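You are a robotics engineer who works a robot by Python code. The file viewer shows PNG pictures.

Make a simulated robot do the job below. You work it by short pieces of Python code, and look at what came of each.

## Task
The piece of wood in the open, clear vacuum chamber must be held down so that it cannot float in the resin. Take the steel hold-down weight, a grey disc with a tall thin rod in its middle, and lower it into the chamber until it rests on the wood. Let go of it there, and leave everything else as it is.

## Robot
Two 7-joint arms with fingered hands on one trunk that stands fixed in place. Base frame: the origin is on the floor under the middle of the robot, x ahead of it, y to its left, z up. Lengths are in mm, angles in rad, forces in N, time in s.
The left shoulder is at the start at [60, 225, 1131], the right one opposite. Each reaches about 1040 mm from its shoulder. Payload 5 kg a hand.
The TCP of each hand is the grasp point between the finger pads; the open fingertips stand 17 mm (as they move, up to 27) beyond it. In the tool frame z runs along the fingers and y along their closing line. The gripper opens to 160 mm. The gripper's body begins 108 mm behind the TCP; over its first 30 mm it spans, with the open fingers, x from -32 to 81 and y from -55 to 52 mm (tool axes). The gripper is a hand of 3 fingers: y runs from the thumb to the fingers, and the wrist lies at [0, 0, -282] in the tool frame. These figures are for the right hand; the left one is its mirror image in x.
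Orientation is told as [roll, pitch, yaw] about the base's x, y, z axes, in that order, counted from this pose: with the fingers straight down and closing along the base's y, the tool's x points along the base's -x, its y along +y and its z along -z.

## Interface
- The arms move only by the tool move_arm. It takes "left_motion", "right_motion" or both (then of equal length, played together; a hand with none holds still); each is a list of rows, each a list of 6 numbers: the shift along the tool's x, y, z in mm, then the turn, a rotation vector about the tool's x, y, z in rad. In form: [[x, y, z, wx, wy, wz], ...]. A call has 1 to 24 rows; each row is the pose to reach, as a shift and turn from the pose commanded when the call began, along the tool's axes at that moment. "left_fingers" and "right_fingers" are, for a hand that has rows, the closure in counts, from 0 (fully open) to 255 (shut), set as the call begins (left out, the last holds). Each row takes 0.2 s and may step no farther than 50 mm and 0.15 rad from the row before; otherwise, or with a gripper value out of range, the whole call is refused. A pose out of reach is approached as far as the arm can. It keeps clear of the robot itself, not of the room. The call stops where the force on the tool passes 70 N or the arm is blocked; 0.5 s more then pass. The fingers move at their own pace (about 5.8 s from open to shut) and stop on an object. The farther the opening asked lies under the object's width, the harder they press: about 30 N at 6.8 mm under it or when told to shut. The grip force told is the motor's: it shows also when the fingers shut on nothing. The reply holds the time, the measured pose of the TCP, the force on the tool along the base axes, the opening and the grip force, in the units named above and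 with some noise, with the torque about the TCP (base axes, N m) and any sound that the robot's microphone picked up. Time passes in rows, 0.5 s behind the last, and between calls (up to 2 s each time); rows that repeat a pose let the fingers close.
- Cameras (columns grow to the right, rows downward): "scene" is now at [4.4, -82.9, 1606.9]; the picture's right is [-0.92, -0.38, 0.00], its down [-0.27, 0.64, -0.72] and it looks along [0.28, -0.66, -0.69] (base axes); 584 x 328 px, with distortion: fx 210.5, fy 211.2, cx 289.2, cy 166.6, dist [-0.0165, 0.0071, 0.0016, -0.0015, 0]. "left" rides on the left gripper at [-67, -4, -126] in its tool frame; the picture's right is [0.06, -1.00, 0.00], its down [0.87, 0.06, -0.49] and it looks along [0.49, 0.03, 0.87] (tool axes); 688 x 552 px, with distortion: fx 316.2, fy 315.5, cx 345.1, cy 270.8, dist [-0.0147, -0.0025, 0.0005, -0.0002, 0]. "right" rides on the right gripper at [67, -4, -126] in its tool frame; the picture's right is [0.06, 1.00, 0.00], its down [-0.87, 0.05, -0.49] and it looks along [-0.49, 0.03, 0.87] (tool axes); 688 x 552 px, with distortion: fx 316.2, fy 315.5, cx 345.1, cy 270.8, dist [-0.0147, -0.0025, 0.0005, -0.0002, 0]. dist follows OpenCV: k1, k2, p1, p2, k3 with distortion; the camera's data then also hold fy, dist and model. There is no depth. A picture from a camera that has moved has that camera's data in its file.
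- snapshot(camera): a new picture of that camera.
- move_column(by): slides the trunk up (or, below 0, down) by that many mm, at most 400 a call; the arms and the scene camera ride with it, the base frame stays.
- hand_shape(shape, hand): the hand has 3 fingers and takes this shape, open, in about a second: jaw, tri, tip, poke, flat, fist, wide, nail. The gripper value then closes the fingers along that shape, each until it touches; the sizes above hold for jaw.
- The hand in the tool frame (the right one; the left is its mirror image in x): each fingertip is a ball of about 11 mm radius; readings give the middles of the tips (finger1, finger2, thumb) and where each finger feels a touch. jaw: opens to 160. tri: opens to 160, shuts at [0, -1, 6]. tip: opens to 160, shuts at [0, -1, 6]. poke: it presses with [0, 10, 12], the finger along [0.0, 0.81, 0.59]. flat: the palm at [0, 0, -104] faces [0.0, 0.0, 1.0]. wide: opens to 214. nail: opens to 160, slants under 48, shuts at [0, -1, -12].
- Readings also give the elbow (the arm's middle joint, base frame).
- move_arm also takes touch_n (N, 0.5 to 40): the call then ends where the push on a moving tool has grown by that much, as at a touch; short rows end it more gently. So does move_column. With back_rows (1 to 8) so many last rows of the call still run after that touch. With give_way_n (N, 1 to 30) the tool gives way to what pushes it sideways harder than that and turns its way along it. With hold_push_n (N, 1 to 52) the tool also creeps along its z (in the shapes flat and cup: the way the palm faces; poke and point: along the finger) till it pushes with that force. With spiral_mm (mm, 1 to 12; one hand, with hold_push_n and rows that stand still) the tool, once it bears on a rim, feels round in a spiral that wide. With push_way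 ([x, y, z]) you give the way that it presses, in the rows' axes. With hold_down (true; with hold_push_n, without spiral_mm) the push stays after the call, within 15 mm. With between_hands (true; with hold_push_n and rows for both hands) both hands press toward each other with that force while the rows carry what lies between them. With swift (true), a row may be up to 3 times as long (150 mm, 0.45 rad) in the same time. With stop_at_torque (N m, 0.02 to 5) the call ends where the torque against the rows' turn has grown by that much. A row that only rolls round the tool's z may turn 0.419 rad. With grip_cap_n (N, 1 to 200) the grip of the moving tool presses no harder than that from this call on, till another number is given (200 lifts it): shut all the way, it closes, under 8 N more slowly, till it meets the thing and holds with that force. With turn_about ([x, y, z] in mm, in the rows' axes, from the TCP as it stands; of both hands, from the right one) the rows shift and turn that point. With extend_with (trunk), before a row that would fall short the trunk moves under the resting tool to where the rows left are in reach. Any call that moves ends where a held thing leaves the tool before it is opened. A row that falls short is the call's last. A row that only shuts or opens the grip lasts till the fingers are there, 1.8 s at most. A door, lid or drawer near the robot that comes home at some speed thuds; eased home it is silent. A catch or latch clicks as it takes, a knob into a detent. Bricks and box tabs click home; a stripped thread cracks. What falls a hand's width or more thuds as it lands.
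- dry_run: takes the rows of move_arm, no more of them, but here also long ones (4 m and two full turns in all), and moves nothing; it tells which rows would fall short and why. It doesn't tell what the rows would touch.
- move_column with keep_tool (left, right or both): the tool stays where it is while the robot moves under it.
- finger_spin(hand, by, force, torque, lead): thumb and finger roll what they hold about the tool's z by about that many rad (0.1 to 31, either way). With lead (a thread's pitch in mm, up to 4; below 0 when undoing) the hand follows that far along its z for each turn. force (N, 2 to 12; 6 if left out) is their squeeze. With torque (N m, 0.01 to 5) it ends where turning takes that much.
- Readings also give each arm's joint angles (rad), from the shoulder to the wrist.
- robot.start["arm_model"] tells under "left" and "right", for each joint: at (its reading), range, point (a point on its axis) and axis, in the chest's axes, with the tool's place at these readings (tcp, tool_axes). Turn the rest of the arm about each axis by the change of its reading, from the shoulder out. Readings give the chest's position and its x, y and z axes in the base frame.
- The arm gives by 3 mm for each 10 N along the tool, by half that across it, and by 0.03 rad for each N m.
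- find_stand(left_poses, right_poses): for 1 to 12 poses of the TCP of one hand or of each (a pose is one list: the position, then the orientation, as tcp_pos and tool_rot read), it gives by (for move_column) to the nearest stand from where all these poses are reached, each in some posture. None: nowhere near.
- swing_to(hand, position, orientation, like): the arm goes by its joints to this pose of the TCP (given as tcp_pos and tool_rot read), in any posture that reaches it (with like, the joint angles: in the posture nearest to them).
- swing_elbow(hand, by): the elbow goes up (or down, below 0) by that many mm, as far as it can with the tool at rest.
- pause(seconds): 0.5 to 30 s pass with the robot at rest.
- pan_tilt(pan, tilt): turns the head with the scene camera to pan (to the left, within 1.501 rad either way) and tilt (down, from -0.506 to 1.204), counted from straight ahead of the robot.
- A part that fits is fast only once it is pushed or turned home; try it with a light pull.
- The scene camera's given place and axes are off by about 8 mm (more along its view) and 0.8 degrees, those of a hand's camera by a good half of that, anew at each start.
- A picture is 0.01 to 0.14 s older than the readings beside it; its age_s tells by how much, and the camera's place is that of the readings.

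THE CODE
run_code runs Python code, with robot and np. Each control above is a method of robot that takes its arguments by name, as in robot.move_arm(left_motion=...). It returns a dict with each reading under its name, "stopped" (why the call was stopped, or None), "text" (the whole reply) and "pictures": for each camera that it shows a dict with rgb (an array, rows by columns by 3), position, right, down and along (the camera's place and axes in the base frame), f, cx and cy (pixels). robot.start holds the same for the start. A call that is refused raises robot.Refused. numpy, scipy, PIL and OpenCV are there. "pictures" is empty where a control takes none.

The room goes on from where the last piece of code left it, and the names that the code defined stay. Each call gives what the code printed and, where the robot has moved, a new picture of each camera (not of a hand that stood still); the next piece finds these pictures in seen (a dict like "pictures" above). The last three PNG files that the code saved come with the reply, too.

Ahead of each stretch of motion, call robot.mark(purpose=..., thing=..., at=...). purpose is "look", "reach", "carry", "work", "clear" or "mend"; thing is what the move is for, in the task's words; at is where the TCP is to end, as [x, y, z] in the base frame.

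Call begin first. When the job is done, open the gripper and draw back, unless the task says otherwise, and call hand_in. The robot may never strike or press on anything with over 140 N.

Request:
begin()

```text
The code runs in /workdir/runs/start0.
time_s: 0.0
left_tcp_pos: [446.6, -53.1, 1353.3]
left_tool_rot: [-0.001, 0.001, 0.0]
left_force: [0.6, 0.1, -0.2]
left_torque: [0.01, 0.0, 0.02]
left_width: 159.6
left_grasp_force: 0.0
left_shape: jaw
left_fingertips: [[-16.0, 91.5, 5.7], [15.2, 90.6, 6.2], [0.6, -91.4, 5.3]]
left_joint angles: [-0.888, 0.504, -0.087, 1.051, -1.065, 2.33, 1.487]
left_elbow: [202.9, 175.6, 1503.8]
right_tcp_pos: [297.4, -337.7, 1435.6]
right_tool_rot: [0.002, -0.002, -0.001]
right_force: [-0.1, 0.3, -0.2]
right_torque: [-0.01, 0.02, 0.0]
right_width: 160.0
right_grasp_force: 0.0
right_shape: jaw
right_fingertips: [[15.0, 90.3, 6.8], [-14.9, 90.0, 6.5], [0.1, -92.0, 5.3]]
right_joint angles: [0.49, -0.274, 0.552, 1.332, -1.48, 2.81, -2.882]
right_elbow: [2.2, -309.8, 1523.3]
trunk travel left (down, up): [-519.0, 71.0]
chest position: [-1.0, -0.4, 1129.7]
chest axes: [[1.0, -0.0004, 0.0], [0.0004, 1.0, 0.0001], [0.0, -0.0001, 1.0]]
head pan, tilt: [-1.176, 0.768]
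at 0 s; pictures: scene, right, left
```

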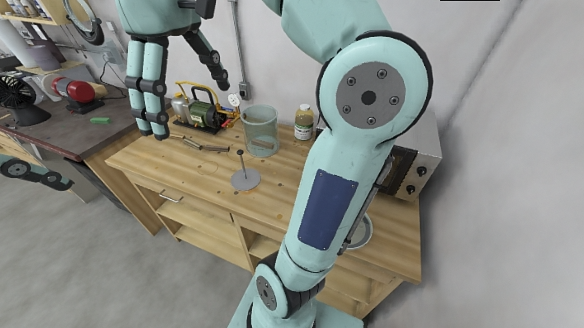

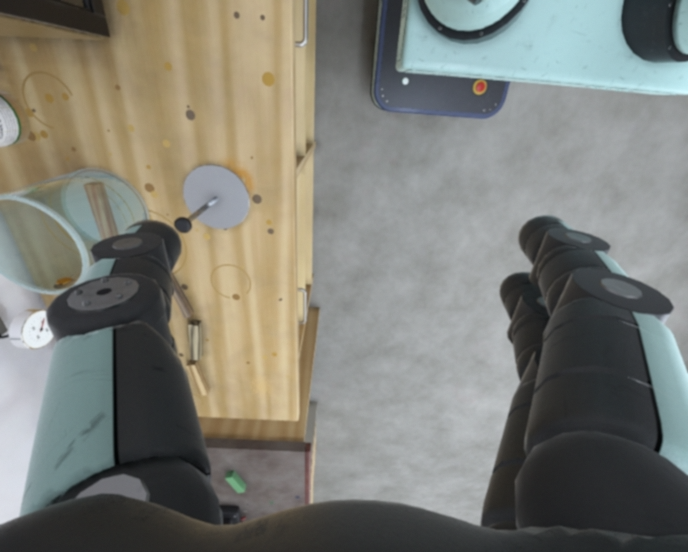

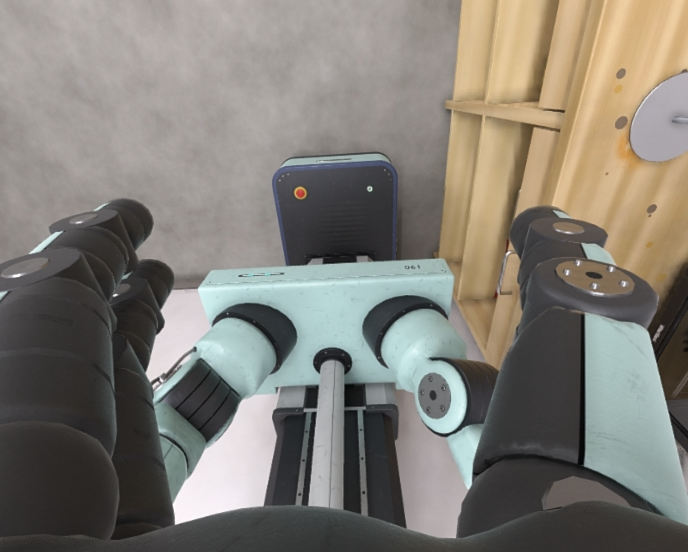

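```python
from PIL import Image
import cv2
S=robot.start
print(S.keys())
for k,p in S['pictures'].items():
    print(k,{a:(b if a!='rgb' else b.shape) for a,b in p.items()})
print(S['arm_model'])
def crop(p,box,s,name):
    im=Image.fromarray(p['rgb']).crop(box); im=im.resize((im.width*s,im.height*s),Image.BICUBIC); im.save(name)
P=S['pictures']
crop(P['scene'],(200,80,330,210),8,'a.png')
crop(P['right'],(0,130,280,360),4,'b.png')
crop(P['left'],(588,40,688,200),6,'c.png')
```

```text
dict_keys(['stopped', 'text', 'time_s', 'left_tcp_pos', 'left_tool_rot', 'left_force', 'left_torque', 'left_width', 'left_grasp_force', 'left_shape', 'left_fingertips', 'left_joint angles', 'left_elbow', 'right_tcp_pos', 'right_tool_rot', 'right_force', 'right_torque', 'right_width', 'right_grasp_force', 'right_shape', 'right_fingertips', 'right_joint angles', 'right_elbow', 'trunk travel left (down, up)', 'chest position', 'chest axes', 'head pan, tilt', 'pictures', 'arm_model'])
scene {'position': array([   4.4,  -82.9, 1606.9]), 'right': array([-0.9235, -0.3836,  0.    ]), 'down': array([-0.2663,  0.6412, -0.7197]), 'along': array([ 0.2761, -0.6646, -0.6943]), 'f': 210.5, 'cx': 289.2, 'cy': 166.6, 'fy': 211.2, 'dist': array([-0.0165,  0.0071,  0.0016, -0.0015,  0.    ]), 'model': 'radial', 'age_s': 0.04, 'rgb': (328, 584, 3)}
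right {'position': array([ 229.7, -342.9, 1561.7]), 'right': array([-6.090e-02,  9.982e-01,  2.000e-04]), 'down': array([0.8686, 0.0528, 0.4927]), 'along': array([ 0.4917,  0.0303, -0.8702]), 'f': 316.2, 'cx': 345.1, 'cy': 270.8, 'fy': 315.5, 'dist': array([-0.0147, -0.0025,  0.0005, -0.0002,  0.    ]), 'model': 'radial', 'age_s': 0.052, 'rgb': (552, 688, 3)}
left {'position': array([ 515.8,  -55.6, 1477. ]), 'right': array([-6.400e-02, -9.979e-01,  1.000e-04]), 'down': array([-0.8679,  0.0557,  0.4935]), 'along': array([-0.4924,  0.0315, -0.8698]), 'f': 316.2, 'cx': 345.1, 'cy': 270.8, 'fy': 315.5, 'dist': array([-0.0147, -0.0025,  0.0005, -0.0002,  0.    ]), 'model': 'radial', 'age_s': 0.051, 'rgb': (552, 688, 3)}
{'left': {'at': [-0.88872, 0.50388, -0.08692, 1.05139, -1.06413, 2.32967, 1.48772], 'range': [[-2.25147, 2.25147], [-1.46608, 2.05949], [-2.56563, 2.56563], [0.03491, 2.56563], [-2.86234, 2.86234], [-2.86234, 2.86234], [-3.00197, 3.00197]], 'point': [[60.0, 166.3, -160.4], [60.0, 224.9, 0.1], [96.6, 218.7, 114.7], [206.2, 174.9, 372.8], [282.3, 111.2, 439.6], [447.3, -51.4, 503.3], [447.2, -51.4, 433.3]], 'axis': [[0.0, 0.343, 0.9394], [0.7763, 0.5921, -0.2162], [-0.3044, 0.0518, -0.9512], [0.7254, 0.6597, -0.1962], [-0.687, 0.6765, -0.2653], [-0.0708, 0.8633, 0.4997], [0.0015, 0.0007, 1.0]], 'slides': [False, False, False, False, False, False, False], 'tcp': [446.9, -51.6, 221.6], 'tool_axes': [[-1.0, 0.0004, 0.0015], [0.0004, 1.0, -0.0007], [-0.0015, -0.0007, -1.0]]}, 'right': {'at': [0.49026, -0.27314, 0.55152, 1.33186, -1.48091, 2.80946, -2.88084], 'range': [[-2.25147, 2.25147], [-1.46608, 2.05949], [-2.56563, 2.56563], [0.03491, 2.56563], [-2.86234, 2.86234], [-2.86234, 2.86234], [-3.00197, 3.00197]], 'point': [[60.0, -166.2, -160.3], [60.0, -224.7, 0.1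], [31.3, -250.1, 114.3], [2.1, -309.7, 390.3], [84.4, -324.0, 475.9], [297.3, -337.7, 586.3], [297.4, -337.6, 516.3]], 'axis': [[0.0, 0.3428, -0.9394], [0.4708, 0.8288, 0.3025], [-0.2381, -0.2108, 0.9481], [-0.0442, 0.9775, 0.2062], [0.8863, -0.0569, 0.4596], [0.8374, 0.2227, -0.4991], [0.001, 0.0007, -1.0]], 'slides': [False, False, False, False, False, False, False], 'tcp': [297.6, -337.5, 304.6], 'tool_axes': [[-1.0, 0.0011, -0.001], [0.0011, 1.0, 0.0007], [0.001, 0.0007, -1.0]]}}
at 0 s; pictures: a.png, b.png, c.png
```

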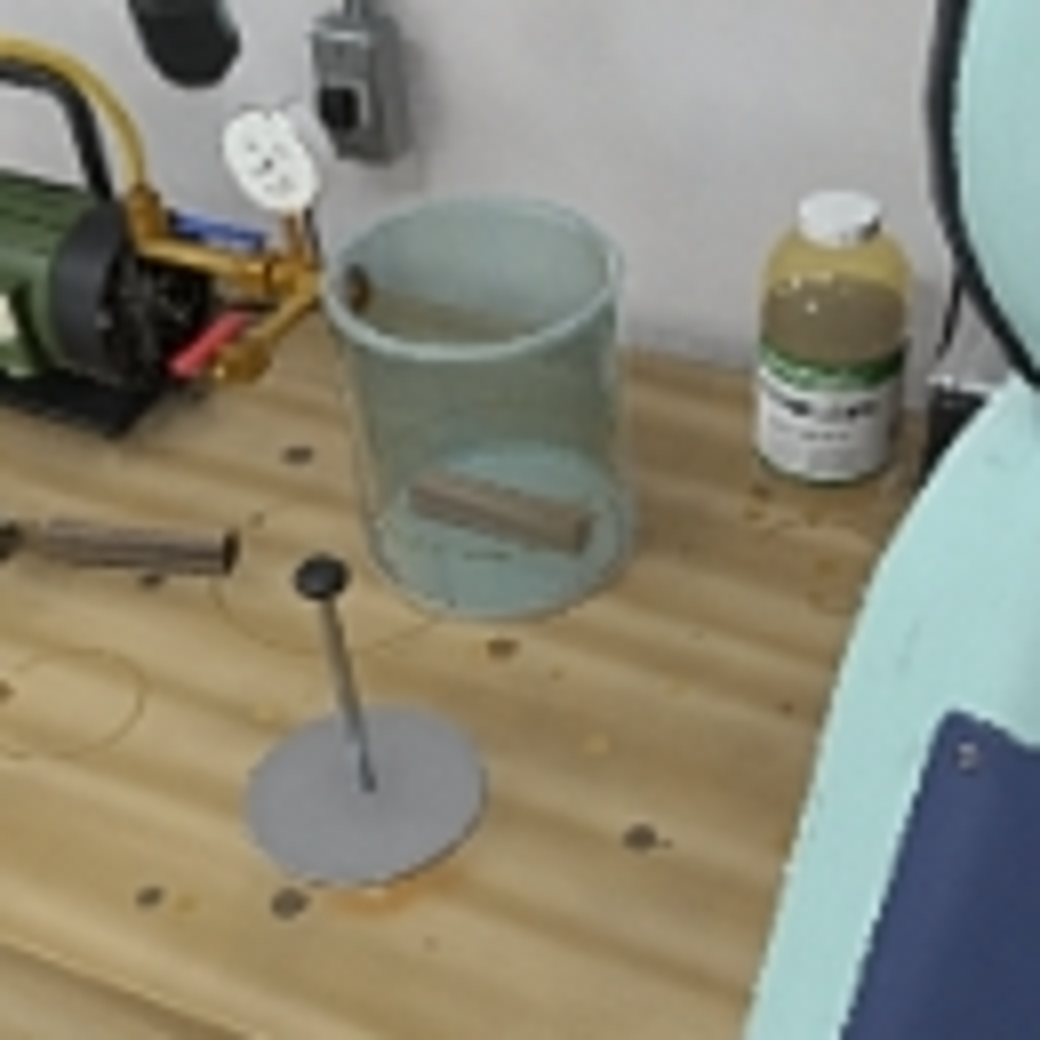

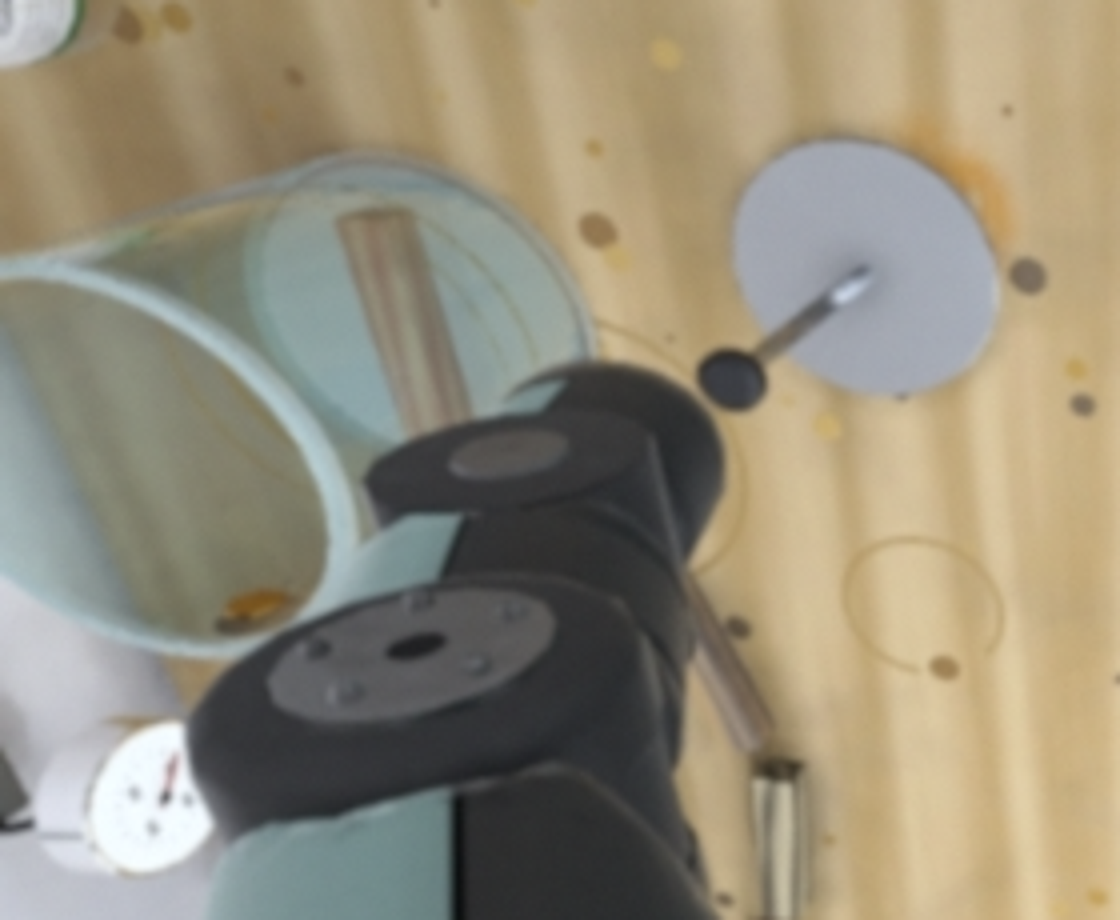

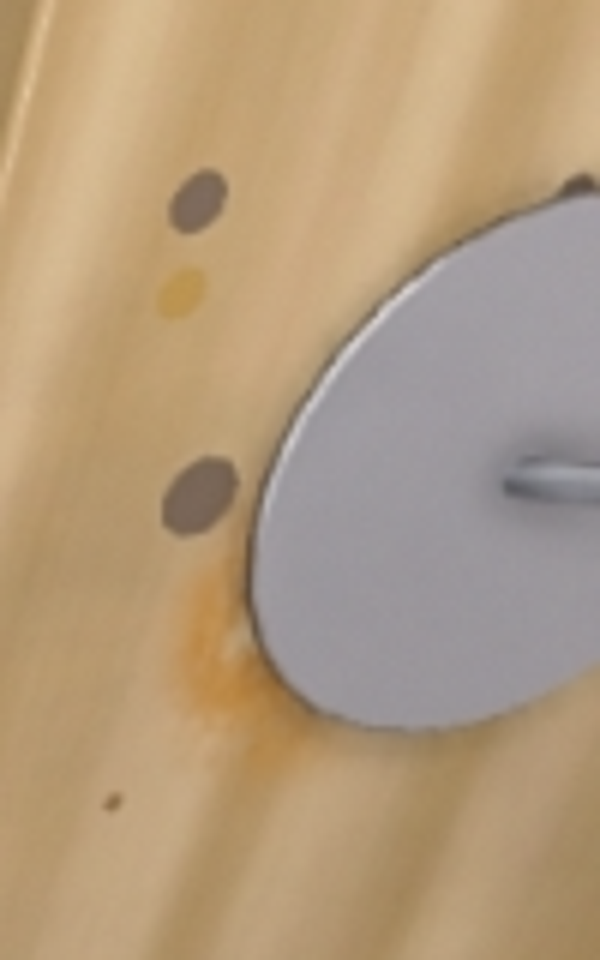

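```python
def Kd(p): return np.array([[p['f'],0,p['cx']],[0,p['fy'],p['cy']],[0,0,1.]]),np.array(p['dist'],float)
def Rc(p): return np.stack([p['right'],p['down'],p['along']],1)
def ray(p,uv):
    K,d=Kd(p)
    n=cv2.undistortPoints(np.array([[uv]],float),K,d)[0,0]
    v=Rc(p)@np.array([n[0],n[1],1]); return np.array(p['position'],float),v/np.linalg.norm(v)
def proj(p,X):
    K,d=Kd(p); X=np.atleast_2d(X).astype(float)
    Y=(X-p['position'])@Rc(p)
    return cv2.projectPoints(Y,np.zeros(3),np.zeros(3),K,d)[0][:,0]
def tri(obs):
    A=np.zeros((3,3));b=np.zeros(3);rs=[ray(p,uv) for p,uv in obs]
    for o,v in rs:
        M=np.eye(3)-np.outer(v,v);A+=M;b+=M@o
    X=np.linalg.solve(A,b)
    return X.round(1),[round(float(np.linalg.norm(np.cross(X-o,v))),1) for o,v in rs]
def onz(p,uv,z):
    o,v=ray(p,uv); return o+v*(z-o[2])/v[2]
def un(box,s): return lambda u,v:(box[0]+(u+.5)/s-.5,box[1]+(v+.5)/s-.5)
a=un((200,80),8);b=un((0,130),4);c=un((588,40),6)
sc,ri,le=P['scene'],P['right'],P['left']
F={'rodbase':((369,788),(866,272),(512,480)),'stain1':((289,903),(1027,275),(200,496)),'stain2':((150,896),(1082,405),(198,201)),'stain3':((187,903),(1076,368),(181,292)),'dot':((431,943),(1007,110),(112,802))}
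for k,(x,y,z) in F.items():
    print(k,tri([(sc,a(*x)),(ri,b(*y)),(le,c(*z))]),tri([(ri,b(*y)),(le,c(*z))]),tri([(sc,a(*x)),(ri,b(*y))]))
print('knob',tri([(sc,a(321,578)),(ri,b(732,379))]))
print('stain',tri([(sc,a(500,648)),(ri,b(597,230))]))
print('gauge',tri([(sc,a(268,160)),(ri,b(163,797))]))
print('woodend',tri([(sc,a(585,515)),(ri,b(372,214))]))
```

```text
rodbase (array([ 444.2, -612.2,  893.5]), [5.3, 4.1, 2.2]) (array([ 444.8, -609.5,  892.6]), [1.9, 1.9]) (array([ 434.5, -601.7,  913.4]), [2.8, 2.8])
stain1 (array([ 443.1, -526.4,  888.2]), [4.7, 3.9, 2.4]) (array([ 443.6, -524.6,  886.3]), [2.1, 2.1]) (array([ 433.6, -518.7,  907.4]), [2.0, 2.0])
stain2 (array([ 517.4, -501.3,  887.4]), [5.4, 4.2, 2.4]) (array([ 518.1, -498.6,  886.7]), [2.0, 2.0]) (array([ 505.1, -493.9,  908. ]), [2.6, 2.6])
stain3 (array([ 495.3, -504. ,  887.7]), [6.1, 4.8, 2.8]) (array([ 496.1, -501.1,  886.5]), [2.3, 2.3]) (array([ 482. , -495.4,  911.2]), [2.8, 2.8])
dot (array([ 356.8, -529.7,  889.9]), [5.9, 3.9, 3.1]) (array([ 357. , -528.1,  886.2]), [1.7, 1.7]) (array([ 349.3, -521.8,  910.9]), [2.4, 2.4])
knob (array([ 436.5, -603.3, 1064.9]), [1.4, 1.4])
stain (array([ 423.7, -741. ,  906.3]), [0.8, 0.8])
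gauge (array([ 616.1, -852.6, 1139.3]), [1.1, 1.1])
woodend (array([ 405.3, -822.5,  954.6]), [4.1, 4.1])
at 0 s; pictures: none, as the robot has not moved
```

```python
from scipy.optimize import least_squares
from scipy.spatial.transform import Rotation as Rot
def adj(p,x):
    q=dict(p);R=Rc(p)@Rot.from_rotvec(x[:3]).as_matrix()
    q['position']=p['position']+Rc(p)@x[3:6];q['right'],q['down'],q['along']=R.T;return q
obs={k:{'s':a(*x),'r':b(*y),'l':c(*z)} for k,(x,y,z) in F.items()}
obs['knob']={'s':a(321,578),'r':b(732,379)}
obs['stain4']={'s':a(500,648),'r':b(597,230)}
obs['stain5']={'s':a(597,744),'r':b(666,52)}
obs['stain6']={'s':a(640,837),'r':(190.5,114.5)} if False else {'s':a(151,581),'r':b(737,627)}
obs['gauge']={'s':a(268,160),'r':b(163,797)}
names=list(obs);cams={'s':sc,'r':ri,'l':le}
X0=np.array([tri([(cams[k],v) for k,v in obs[n].items()])[0] for n in names])
def res(x):
    C={k:adj(cams[k],x[6*i:6*i+6]) for i,k in enumerate('srl')};X=x[19:].reshape(-1,3);r=[]
    for n,Y in zip(names,X):
        for k,uv in obs[n].items(): r+=list((proj(C[k],Y)[0]-uv)/0.4)
        if n.startswith('stain') or n=='dot': r.append((Y[2]-x[18])/.3)
    for i,s in enumerate([1,.55,.55]):
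        r+=list(x[6*i:6*i+3]/(.008*s))+list(x[6*i+3:6*i+6]/(5*s))
    return np.array(r)
o=least_squares(res,np.r_[np.zeros(18),886,X0.ravel()],x_scale='jac')
print(o.cost,o.x[:19].round(4))
for n,Y in zip(names,o.x[19:].reshape(-1,3)):print(n,Y.round(1))
C={k:adj(cams[k],o.x[6*i:6*i+6]) for i,k in enumerate('srl')}
def circfit(ob,x0,fixz=None):
    def r(x):
        z=x[2] if fixz is None else fixz
        return [np.linalg.norm(onz(p,uv,z)[:2]-x[:2])-x[3] for p,uv in ob]
    o=least_squares(r,x0);return o.x.round(1),np.round(o.fun,1)
rim_s=[(328,285),(345,245),(400,212),(480,198),(560,208),(605,235),(618,265),(590,312),(530,343),(450,354),(380,342),(340,315)]
rim_r=[(20,267),(100,279),(200,330),(280,405),(335,490),(340,560),(220,650),(130,640),(50,605)]
print('rim',circfit([(C['s'],a(*u)) for u in rim_s]+[(C['r'],b(*u)) for u in rim_r],[470,-830,1130,85]))
disc_r=[(735,240),(765,168),(840,140),(920,165),(980,230),(998,295),(965,368),(890,393),(810,370),(755,310)]
print('disc',circfit([(C['r'],b(*u)) for u in disc_r],[445,-610,890,70],o.x[21]))
```

```text
4.983440414440572 [-1.200000e-03 -4.300000e-03  6.100000e-03 -3.589000e-01  3.047700e+00
 -6.050400e+00 -2.200000e-03  2.000000e-04 -8.000000e-04 -9.959000e-01
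  1.484800e+00  1.442900e+00 -2.500000e-03  1.300000e-03  9.000000e-04
  1.065500e+00  1.127900e+00  7.352000e-01  8.952854e+02]
rodbase [ 444.  -605.5  901.5]
stain1 [ 443.  -521.7  895.3]
stain2 [ 516.4 -496.2  895.3]
stain3 [ 494.8 -498.8  895.3]
dot [ 357.4 -525.1  895.3]
knob [ 444.4 -607.3 1056.9]
stain4 [ 431.6 -747.6  895.3]
stain5 [ 339.5 -692.2  895.3]
stain6 [ 679.3 -720.   895.3]
gauge [ 623.8 -856.9 1135.8]
rim (array([ 490. , -859.9, 1087.6,   89.6]), array([-2.6, -0.8,  1.6,  1.3,  0.4, -1.6, -2.4, -2. ,  1.3,  2.6,  1.5,
       -1.4,  0.2,  1.4,  0.7, -0.9,  0.8, -1.2, -1.5,  0.9,  1.6]))
disc (array([ 444.9, -604.9,  890. ,   68.6]), array([ 0. ,  0.5,  0.3, -0.4, -0.7,  0.6,  0.4, -0.4,  0.5, -0.8]))
at 0 s; pictures: none, as the robot has not moved
```

```python
R0=np.diag([-1.,1,-1])
def Rrpy(r): return Rot.from_euler('xyz',r).as_matrix()@R0
def rpy(R): return Rot.from_matrix(R@R0.T).as_euler('xyz')
def Rty(tilt,yaw): return Rrpy([0,-np.radians(tilt),np.radians(yaw)])
def row(p0,Ra,p,Rb): return list(Ra.T@(np.array(p,float)-p0))+list(Rot.from_matrix(Ra.T@Rb).as_rotvec())
cp=np.array(S['right_tcp_pos']);cR=Rrpy(S['right_tool_rot'])
print(Rty(35,-55).round(2))
knob=np.array([444.4,-606,1057]);ch=np.array([490,-860,1088.])
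for tilt in (20,25,30,35,45):
  for yaw in (-56,):
    R=Rty(tilt,yaw)
    ps=[knob-120*R[:,2],knob,knob+[0,0,225],[ch[0],ch[1],1282],[ch[0],ch[1],1090]]
    r=robot.dry_run(right_motion=[row(cp,cR,p,R) for p in ps])
    print(tilt,yaw,r['text'])
```

```text
[[-0.47  0.82  0.33]
 [ 0.67  0.57 -0.47]
 [-0.57  0.   -0.82]]
20 -56 right hand would fall short: row 4, 5 (row 4: the arm is stretched; short by 41.0 mm and 0.0 rad; another posture of the arm reaches the last pose; with extend_with the robot looks for a place from which the rows are in reach)
right fingertips at the last pose, as now bent (base frame): [[558.0, -800.0, 1078.0], [574.0, -824.0, 1089.0], [415.0, -913.0, 1086.0]]
25 -56 right hand would fall short: row 4 (row 4: the arm is stretched; short by 9.0 mm and 0.0 rad; another posture of the arm reaches the last pose; with extend_with the robot looks for a place from which the rows are in reach)
right fingertips at the last pose, as now bent (base frame): [[558.0, -801.0, 1077.0], [574.0, -824.0, 1090.0], [415.0, -914.0, 1086.0]]
30 -56 every row is in reach
right fingertips at the last pose, as now bent (base frame): [[559.0, -802.0, 1076.0], [574.0, -824.0, 1091.0], [415.0, -914.0, 1086.0]]
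35 -56 every row is in reach
right fingertips at the last pose, as now bent (base frame): [[560.0, -803.0, 1076.0], [574.0, -824.0, 1093.0], [415.0, -914.0, 1086.0]]
45 -56 every row is in reach
right fingertips at the last pose, as now bent (base frame): [[561.0, -805.0, 1074.0], [573.0, -823.0, 1096.0], [416.0, -915.0, 1087.0]]
at 0 s; pictures: scene
```

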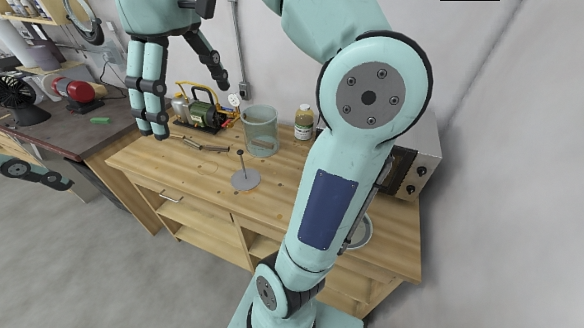

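```python
from scipy.spatial.transform import Slerp
def ease(n):
    t=np.arange(1,n+1)/n; return t*t*(3-2*t)
def show(r):
    print({k:r[k] for k in r if k in('stopped','time_s','chest position') or k.startswith('right_')})
def go(p,R,n,**kw):
    global cp,cR,last
    p=np.array(p,float);full=np.array(row(cp,cR,p,R))
    r=robot.move_arm(right_motion=[list(map(float,full*s)) for s in ease(n)],**kw)
    cp,cR=p,R;last=r;print(r['text']);return r
RG=Rty(35,-56)
pre=knob-120*RG[:,2]
robot.mark(purpose='reach',thing='steel hold-down weight',at=[float(v) for v in pre])
r=go(pre,RG,14)
```

```text
time_s: 3.4
left_tcp_pos: [446.6, -53.1, 1353.2]
left_tool_rot: [-0.001, 0.001, 0.0]
left_force: [0.0, -0.3, 0.6]
left_torque: [-0.02, -0.01, 0.01]
left_width: 159.6
left_grasp_force: 0.1
left_shape: jaw
left_fingertips: [[-16.0, 91.5, 5.7], [15.2, 90.6, 6.2], [0.6, -91.4, 5.3]]
left_joint angles: [-0.888, 0.504, -0.087, 1.051, -1.065, 2.33, 1.487]
left_elbow: [204.8, 175.6, 1502.3]
right_tcp_pos: [404.8, -550.0, 1154.0]
right_tool_rot: [0.001, -0.613, -0.976]
right_force: [-0.3, -0.4, 0.4]
right_torque: [-0.02, 0.01, 0.0]
right_width: 160.1
right_grasp_force: 0.1
right_shape: jaw
right_fingertips: [[14.6, 89.5, 5.6], [-15.3, 90.7, 6.3], [0.1, -92.0, 5.3]]
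right_joint angles: [0.611, -0.286, 0.206, 2.225, -1.133, 0.785, -0.663]
right_elbow: [2.7, -310.1, 1521.2]
right joints allow a turn about the tool's z of: [5.585, -2.269]
trunk travel left (down, up): [-519.0, 71.0]
chest position: [-1.0, -0.4, 1129.7]
chest axes: [[1.0, 0.0, 0.0], [0.0, 1.0, 0.0001], [0.0, -0.0001, 1.0]]
head pan, tilt: [-1.176, 0.768]
at 3 s; pictures: scene, right
```

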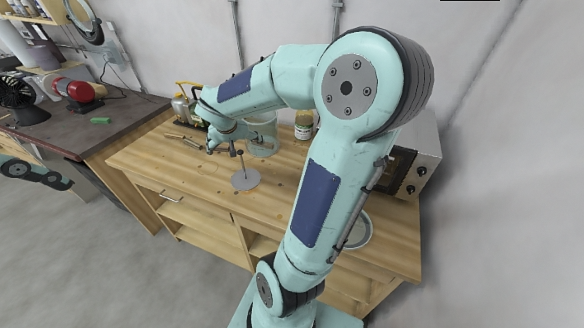

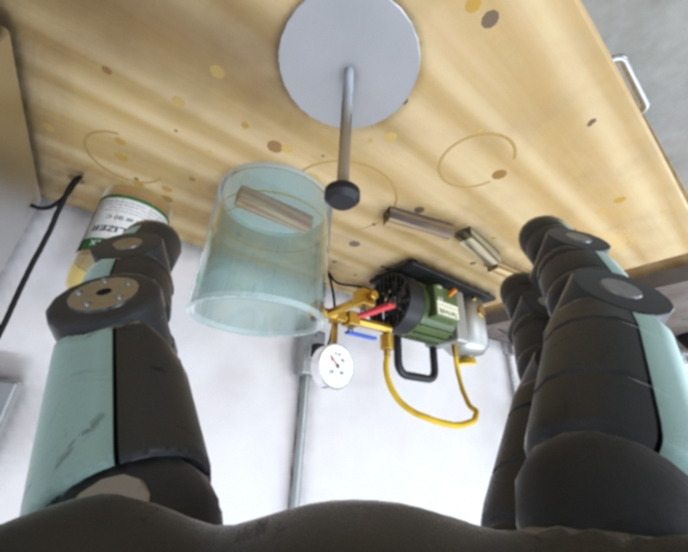

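```python
r2=seen['right'];s2=seen['scene']
def avg(cam,n=6):
    ps=[robot.snapshot(camera=cam)['pictures'][cam] for _ in range(n)]
    q=dict(ps[-1]);q['rgb']=np.mean([p['rgb'] for p in ps],0).round().astype(np.uint8)
    for k in('position','right','down','along'):q[k]=np.mean([p[k] for p in ps],0)
    return q
r2=avg('right')
print({k:v for k,v in r2.items() if k!='rgb'})
crop(r2,(312,160,372,220),14,'a.png')
crop(r2,(175,150,375,400),5,'b.png')
crop(r2,(190,0,520,190),4,'c.png')
```

```text
{'position': array([ 329. , -447.2, 1219.5]), 'right': array([ 0.7977,  0.602 , -0.0345]), 'down': array([ 0.2843, -0.325 ,  0.902 ]), 'along': array([ 0.5318, -0.7293, -0.4304]), 'f': 316.2, 'cx': 345.1, 'cy': 270.8, 'fy': 315.5, 'dist': array([-0.0147, -0.0025,  0.0005, -0.0002,  0.    ]), 'model': 'radial', 'age_s': 0.02}
at 3 s; pictures: a.png, b.png, c.png
```

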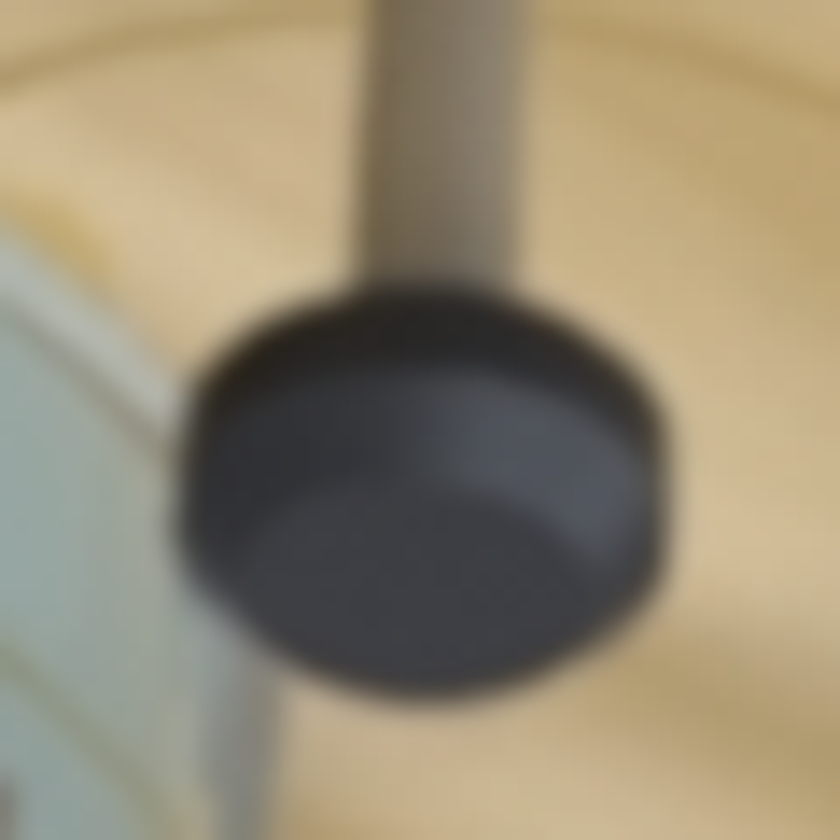

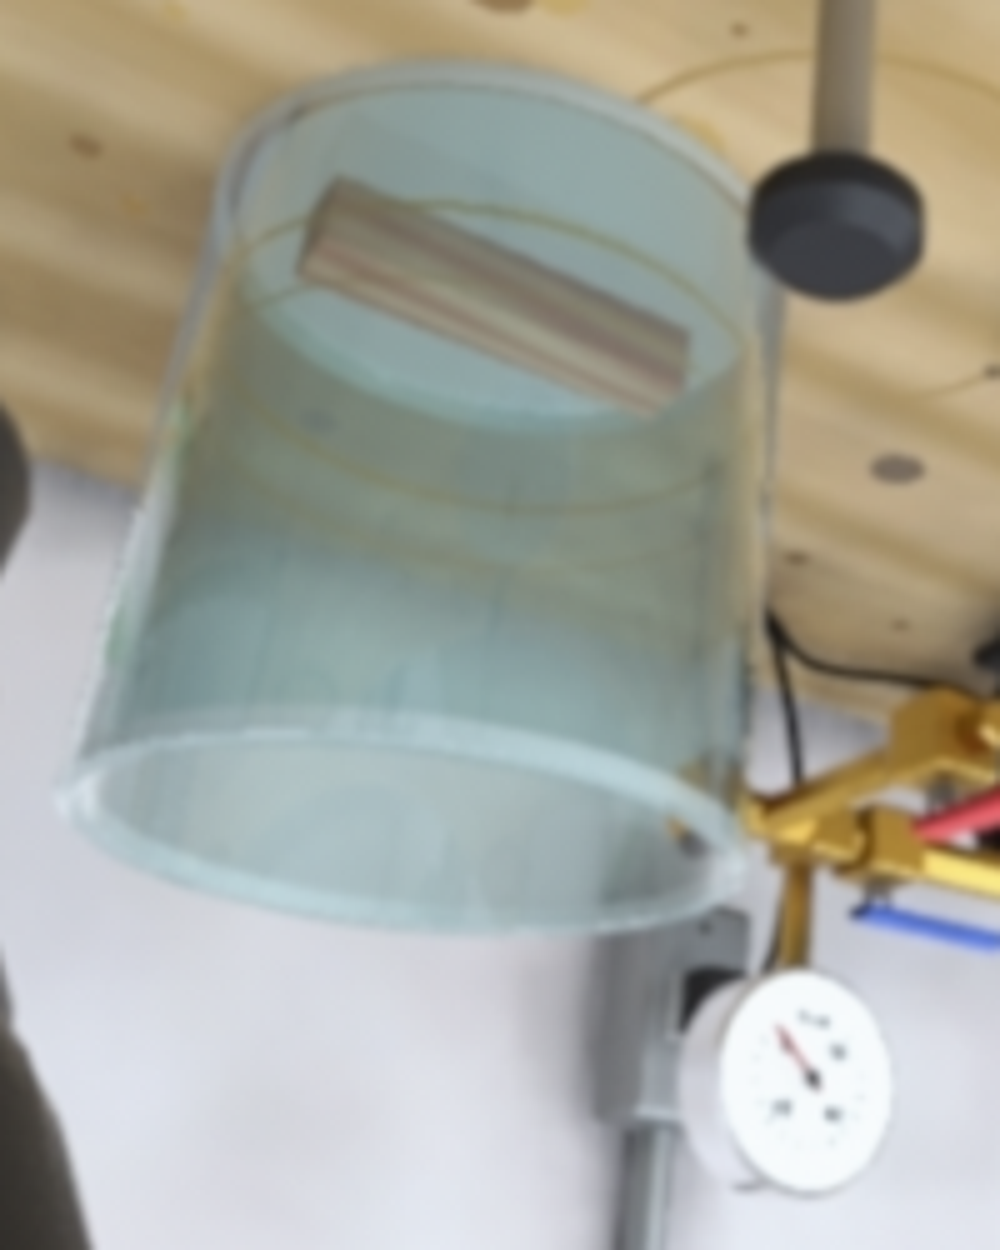

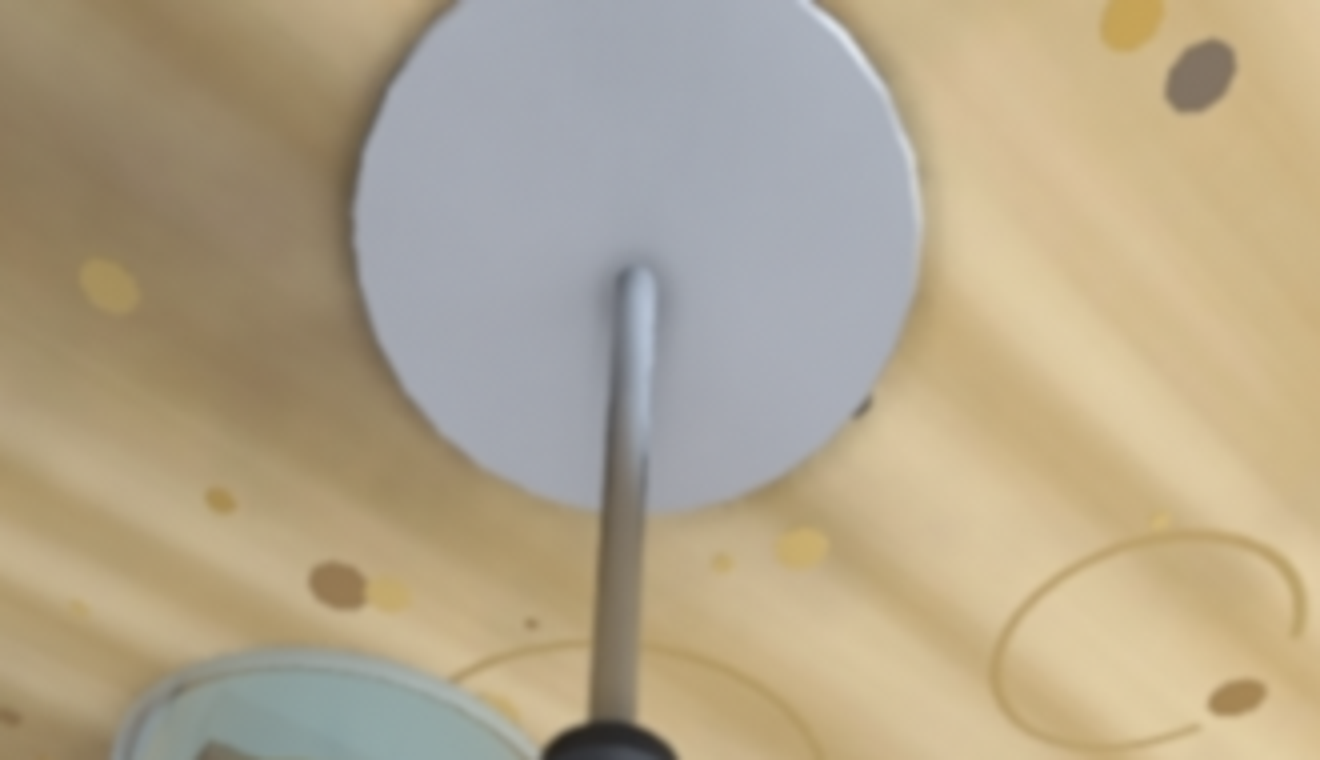

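```python
a2=un((312,160),14);b2=un((175,150),5);c2=un((190,0),4)
obs['stain2']['q']=c2(1200,76);obs['stain3']['q']=c2(1132,17);obs['stain4']['q']=c2(338,585);obs['stain5']['q']=c2(109,286)
obs['knob']['q']=a2(423,487);obs['gauge']['q']=b2(812,1077)
obs['stain7']={'r':b(944,667),'q':c2(1237,697)}
obs['stain8']={'r':b(828,425),'q':c2(802,548)}
obs['stain9']={'r':b(594,148),'q':c2(221,500)}
obs['stain10']={'r':b(293,76),'q':b2(86,146)}
obs['stain11']={'r':(190.3,114.3),'q':(106.5,69.5),'s':a(640,837)}
del obs['stain11'],obs['rodbase'],obs['stain6']
cams['q']=r2;names=list(obs);ci={'s':0,'r':1,'l':2,'q':1}
X0=np.array([tri([(cams[k],v) for k,v in obs[n].items()])[0] for n in names])
def getC(x): return {k:adj(cams[k],x[6*i:6*i+6]) for k,i in ci.items()}
def res(x):
    C=getC(x);X=x[19:].reshape(-1,3);r=[]
    for n,Y in zip(names,X):
        for k,uv in obs[n].items(): r+=list((proj(C[k],Y)[0]-uv)/0.5)
        if n.startswith('stain') or n=='dot': r.append((Y[2]-x[18])/.3)
    for i,s in enumerate([1,.55,.55]):
        r+=list(x[6*i:6*i+3]/(.008*s))+list(x[6*i+3:6*i+6]/(5*s))
    return np.array(r)
o=least_squares(res,np.r_[np.zeros(18),890,X0.ravel()],x_scale='jac')
np.set_printoptions(suppress=True)
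print(o.cost,o.x[:19].round(4));xc=o.x.copy()
for n,Y in zip(names,o.x[19:].reshape(-1,3)):print(n,Y.round(1))
C=getC(o.x)
rim_q=[(75,795),(130,755),(230,735),(350,727),(480,742),(600,775),(690,825),(735,875),(680,908),(560,924),(430,921),(300,901),(180,870),(105,830)]
print('rim',circfit([(C['s'],a(*u)) for u in rim_s]+[(C['r'],b(*u)) for u in rim_r]+[(C['q'],b2(*u)) for u in rim_q],[470,-830,1090,85]))
disc_q=[(450,8),(385,100),(355,220),(375,340),(440,435),(540,497),(700,508),(800,460),(880,370),(921,240),(900,110),(825,10)]
disc_l=[(580,197),(450,250),(340,360),(270,480),(252,590),(300,700),(420,730),(540,700)]
print('disc',circfit([(C['r'],b(*u)) for u in disc_r]+[(C['q'],c2(*u)) for u in disc_q]+[(C['l'],c(*u)) for u in disc_l],[445,-610,890,70]))
print('woodcorner',tri([(C['r'],b(336,217)),(C['q'],b2(297,272))]),tri([(C['r'],b(395,210)),(C['q'],b2(320,238))]))
```

```text
7.877087262209886 [ -0.0003   0.0002   0.0035   0.5652   1.6345  -6.0453   0.0003  -0.0044
  -0.0003   0.1679  -0.6374  -1.0326  -0.0061   0.0023   0.005    2.4251
   3.7516   1.2955 899.1026]
stain1 [ 436.9 -523.1  899.1]
stain2 [ 510.  -497.6  899.1]
stain3 [ 488.7 -500.3  899.1]
dot [ 351.7 -526.4  899.1]
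knob [ 438.9 -607.9 1060.1]
stain4 [ 424.9 -748.7  899.1]
stain5 [ 334.3 -694.2  899.1]
gauge [ 614.5 -853.6 1142. ]
stain7 [ 694.6 -595.3  899.1]
stain8 [ 531.5 -644.   899.1]
stain9 [ 382.2 -740.4  899.1]
stain10 [ 354.4 -885.3  899.1]
rim (array([ 479.6, -851.9, 1097.3,   87.3]), array([-2. , -1.8, -0.2, -0. ,  0.2, -0.9, -0.9,  0.4,  4.1,  5.7,  4.2,
        0.4,  0.2,  0.9, -0. , -1.6,  0.3, -1.2, -0. ,  3.2,  4.4, -0.5,
       -3.7, -3.1,  1.8,  1.6, -1.9, -7. , -0.7, -0. , -0.1,  0.9, -1.3,
        0.2, -1.5]))
disc (array([ 438.5, -606.4,  905.5,   69.1]), array([-0.9, -0.6, -0.8, -1.3, -1.3,  0.2,  0.1, -0.9, -0.1, -1.5, -0.3,
       -1. , -0.5,  0.9,  1.4,  1.1,  0.6, -0.7, -1.2, -0.2,  0.5,  0. ,
        0.2,  1.5,  0.1,  0.9,  0.7,  0.9, -0. ,  2.1]))
woodcorner (array([ 417. , -863.3,  928.5]), [0.2, 0.2]) (array([ 409.3, -819.1,  945.3]), [2.4, 2.4])
at 3 s; pictures: none, as the robot has not moved
```

```python
from PIL import ImageDraw
def circ(x,y,z,r,n=90):
    t=np.linspace(0,2*np.pi,n);return np.c_[x+r*np.cos(t),y+r*np.sin(t),np.full(n,z)]
def over(p,box,s,curves,name):
    im=Image.fromarray(p['rgb']).crop(box); im=im.resize((im.width*s,im.height*s),Image.BICUBIC);d=ImageDraw.Draw(im)
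    for cu in curves:
        uv=(proj(p,cu)-box[:2]+.5)*s-.5
        for u,v in uv:d.ellipse([u-1.2,v-1.2,u+1.2,v+1.2],fill=(255,0,0))
    im.save(name)
def circfit2(ob,x0):
    def r(x):
        out=[]
        for p,uv in ob:
            q=proj(p,circ(*x,n=721));i=np.argmin(np.linalg.norm(q[:-1]-uv,axis=1));t=q[i+1]-q[i];t/=np.linalg.norm(t);e=np.array(uv)-q[i]
            out.append(t[0]*e[1]-t[1]*e[0])
        return out
    o=least_squares(r,x0,diff_step=1e-4);return o.x.round(1),np.round(o.fun,1)
rim,e=circfit2([(C['s'],a(*u)) for u in rim_s]+[(C['r'],b(*u)) for u in rim_r]+[(C['q'],b2(*u)) for u in rim_q],[480,-852,1097,87]);print(rim,e)
cur=[circ(rim[0],rim[1],rim[2],rim[3]+4),circ(rim[0],rim[1],rim[2],rim[3]-4),circ(rim[0],rim[1],899,rim[3]+4),circ(438.6,-607,905.5,69)]
over(C['q'],(175,150,375,360),5,cur,'a.png');over(C['r'],(0,130,280,360),4,cur,'b.png');over(C['s'],(200,80,330,210),8,cur,'c.png')
```

```text
[ 479.9 -852.9 1097.4   87.2] [-0.3 -0.3 -0.1 -0.1 -0.1 -0.2 -0.2  0.2  0.7  0.9  0.8  0.2  0.4  0.9
  0.5 -0.1  0.9 -0.1 -0.1  1.   1.3 -0.3 -1.4 -0.6  1.   0.9 -0.2 -2.6
 -0.3 -0.1 -0.2 -0.1 -0.4 -0.2 -0.8]
at 3 s; pictures: a.png, b.png, c.png
```

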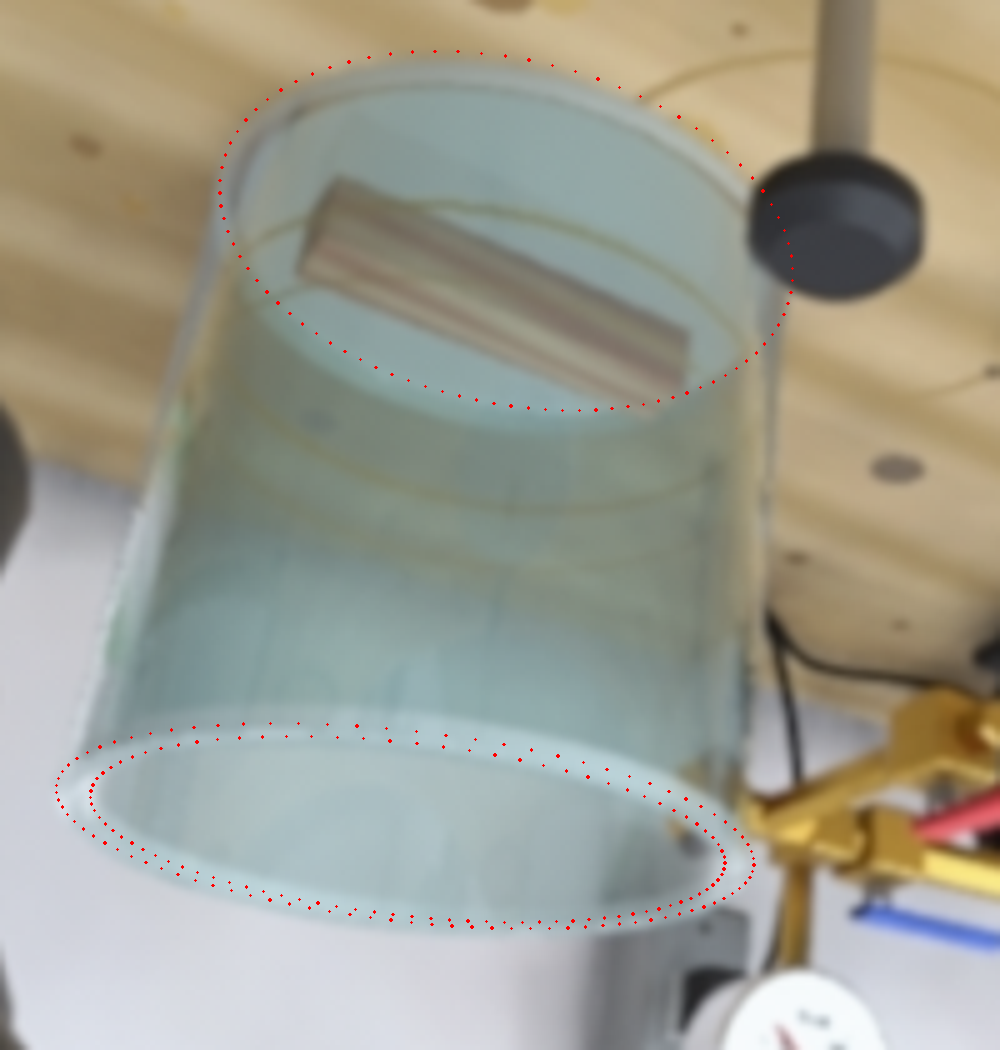

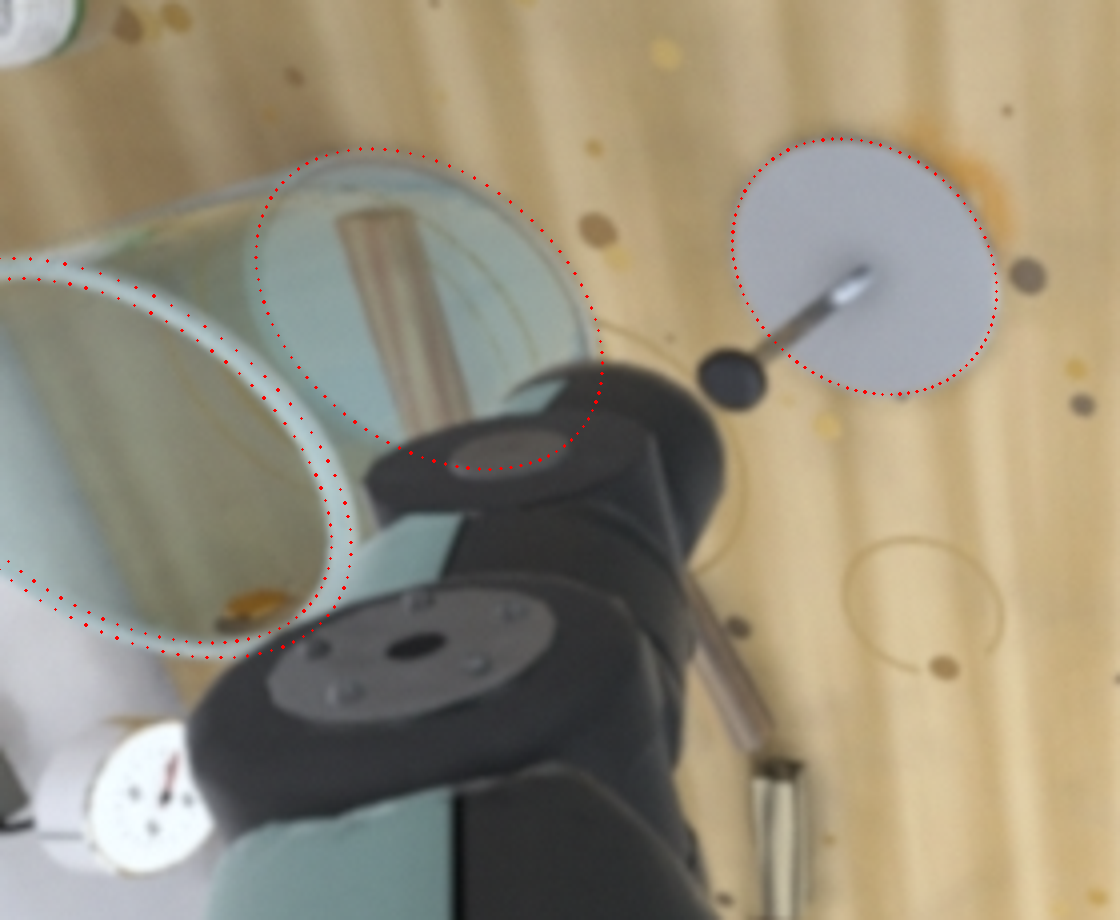

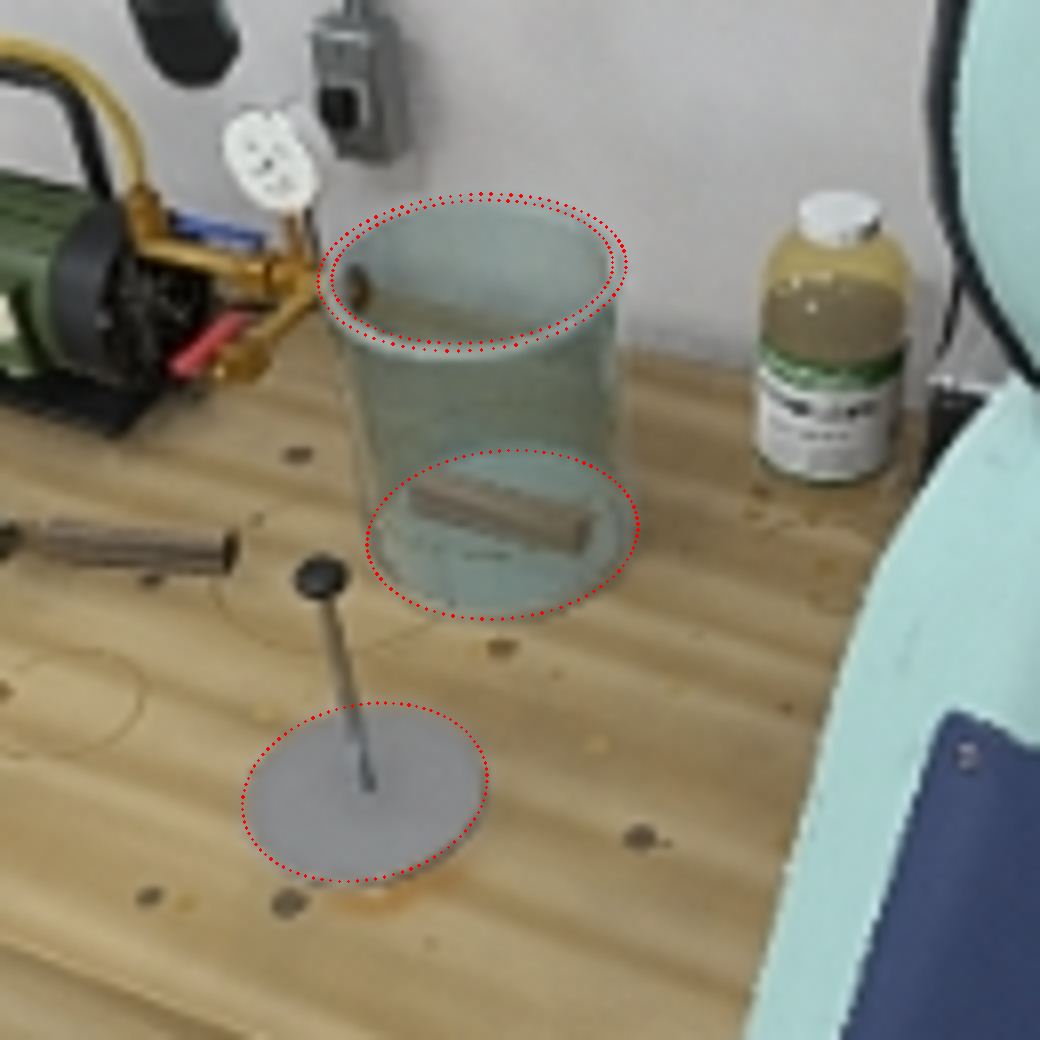

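```python
for uv in [(297,272),(320,238),(685,385),(655,413)]:print(onz(C['q'],b2(*uv),929).round(1))
knob=np.array([438.8,-607.4,1060.])
g=knob-RG@np.array([0,2,2.])
robot.mark(purpose='reach',thing='steel hold-down weight',at=[float(v) for v in g])
r=go(g,RG,14,right_fingers=175)
r3=avg('right');crop(r3,(220,150,480,400),4,'a.png')
```

```text
[ 417.  -862.7  929. ]
[ 416.8 -842.1  929. ]
[ 540.2 -839.8  929. ]
[ 541.4 -861.3  929. ]
time_s: 6.7
left_tcp_pos: [446.7, -53.3, 1353.2]
left_tool_rot: [-0.001, 0.001, 0.0]
left_force: [-0.3, -0.5, -0.3]
left_torque: [-0.01, 0.0, 0.02]
left_width: 159.6
left_grasp_force: 0.0
left_shape: jaw
left_fingertips: [[-16.0, 91.5, 5.7], [15.2, 90.6, 6.2], [0.6, -91.4, 5.3]]
left_joint angles: [-0.888, 0.504, -0.087, 1.051, -1.065, 2.33, 1.487]
left_elbow: [204.6, 174.5, 1505.1]
right_tcp_pos: [436.2, -608.8, 1061.1]
right_tool_rot: [0.0, -0.612, -0.974]
right_force: [0.9, -0.4, -0.2]
right_torque: [-0.03, 0.01, -0.02]
right_width: 50.3
right_grasp_force: 0.0
right_shape: jaw
right_fingertips: [[14.7, 35.0, 6.0], [-14.7, 34.4, 6.7], [-0.4, -37.1, 4.8]]
right_joint angles: [0.712, -0.04, 0.148, 2.206, -1.417, 0.552, -0.323]
right_elbow: [81.1, -376.0, 1504.9]
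right joints allow a turn about the tool's z of: [3.316, -2.618]
trunk travel left (down, up): [-519.0, 71.0]
chest position: [-0.9, -0.5, 1129.7]
chest axes: [[1.0, 0.0, -0.0001], [0.0, 1.0, 0.0001], [0.0001, -0.0001, 1.0]]
head pan, tilt: [-1.176, 0.768]
at 7 s; pictures: scene, right, a.png
```

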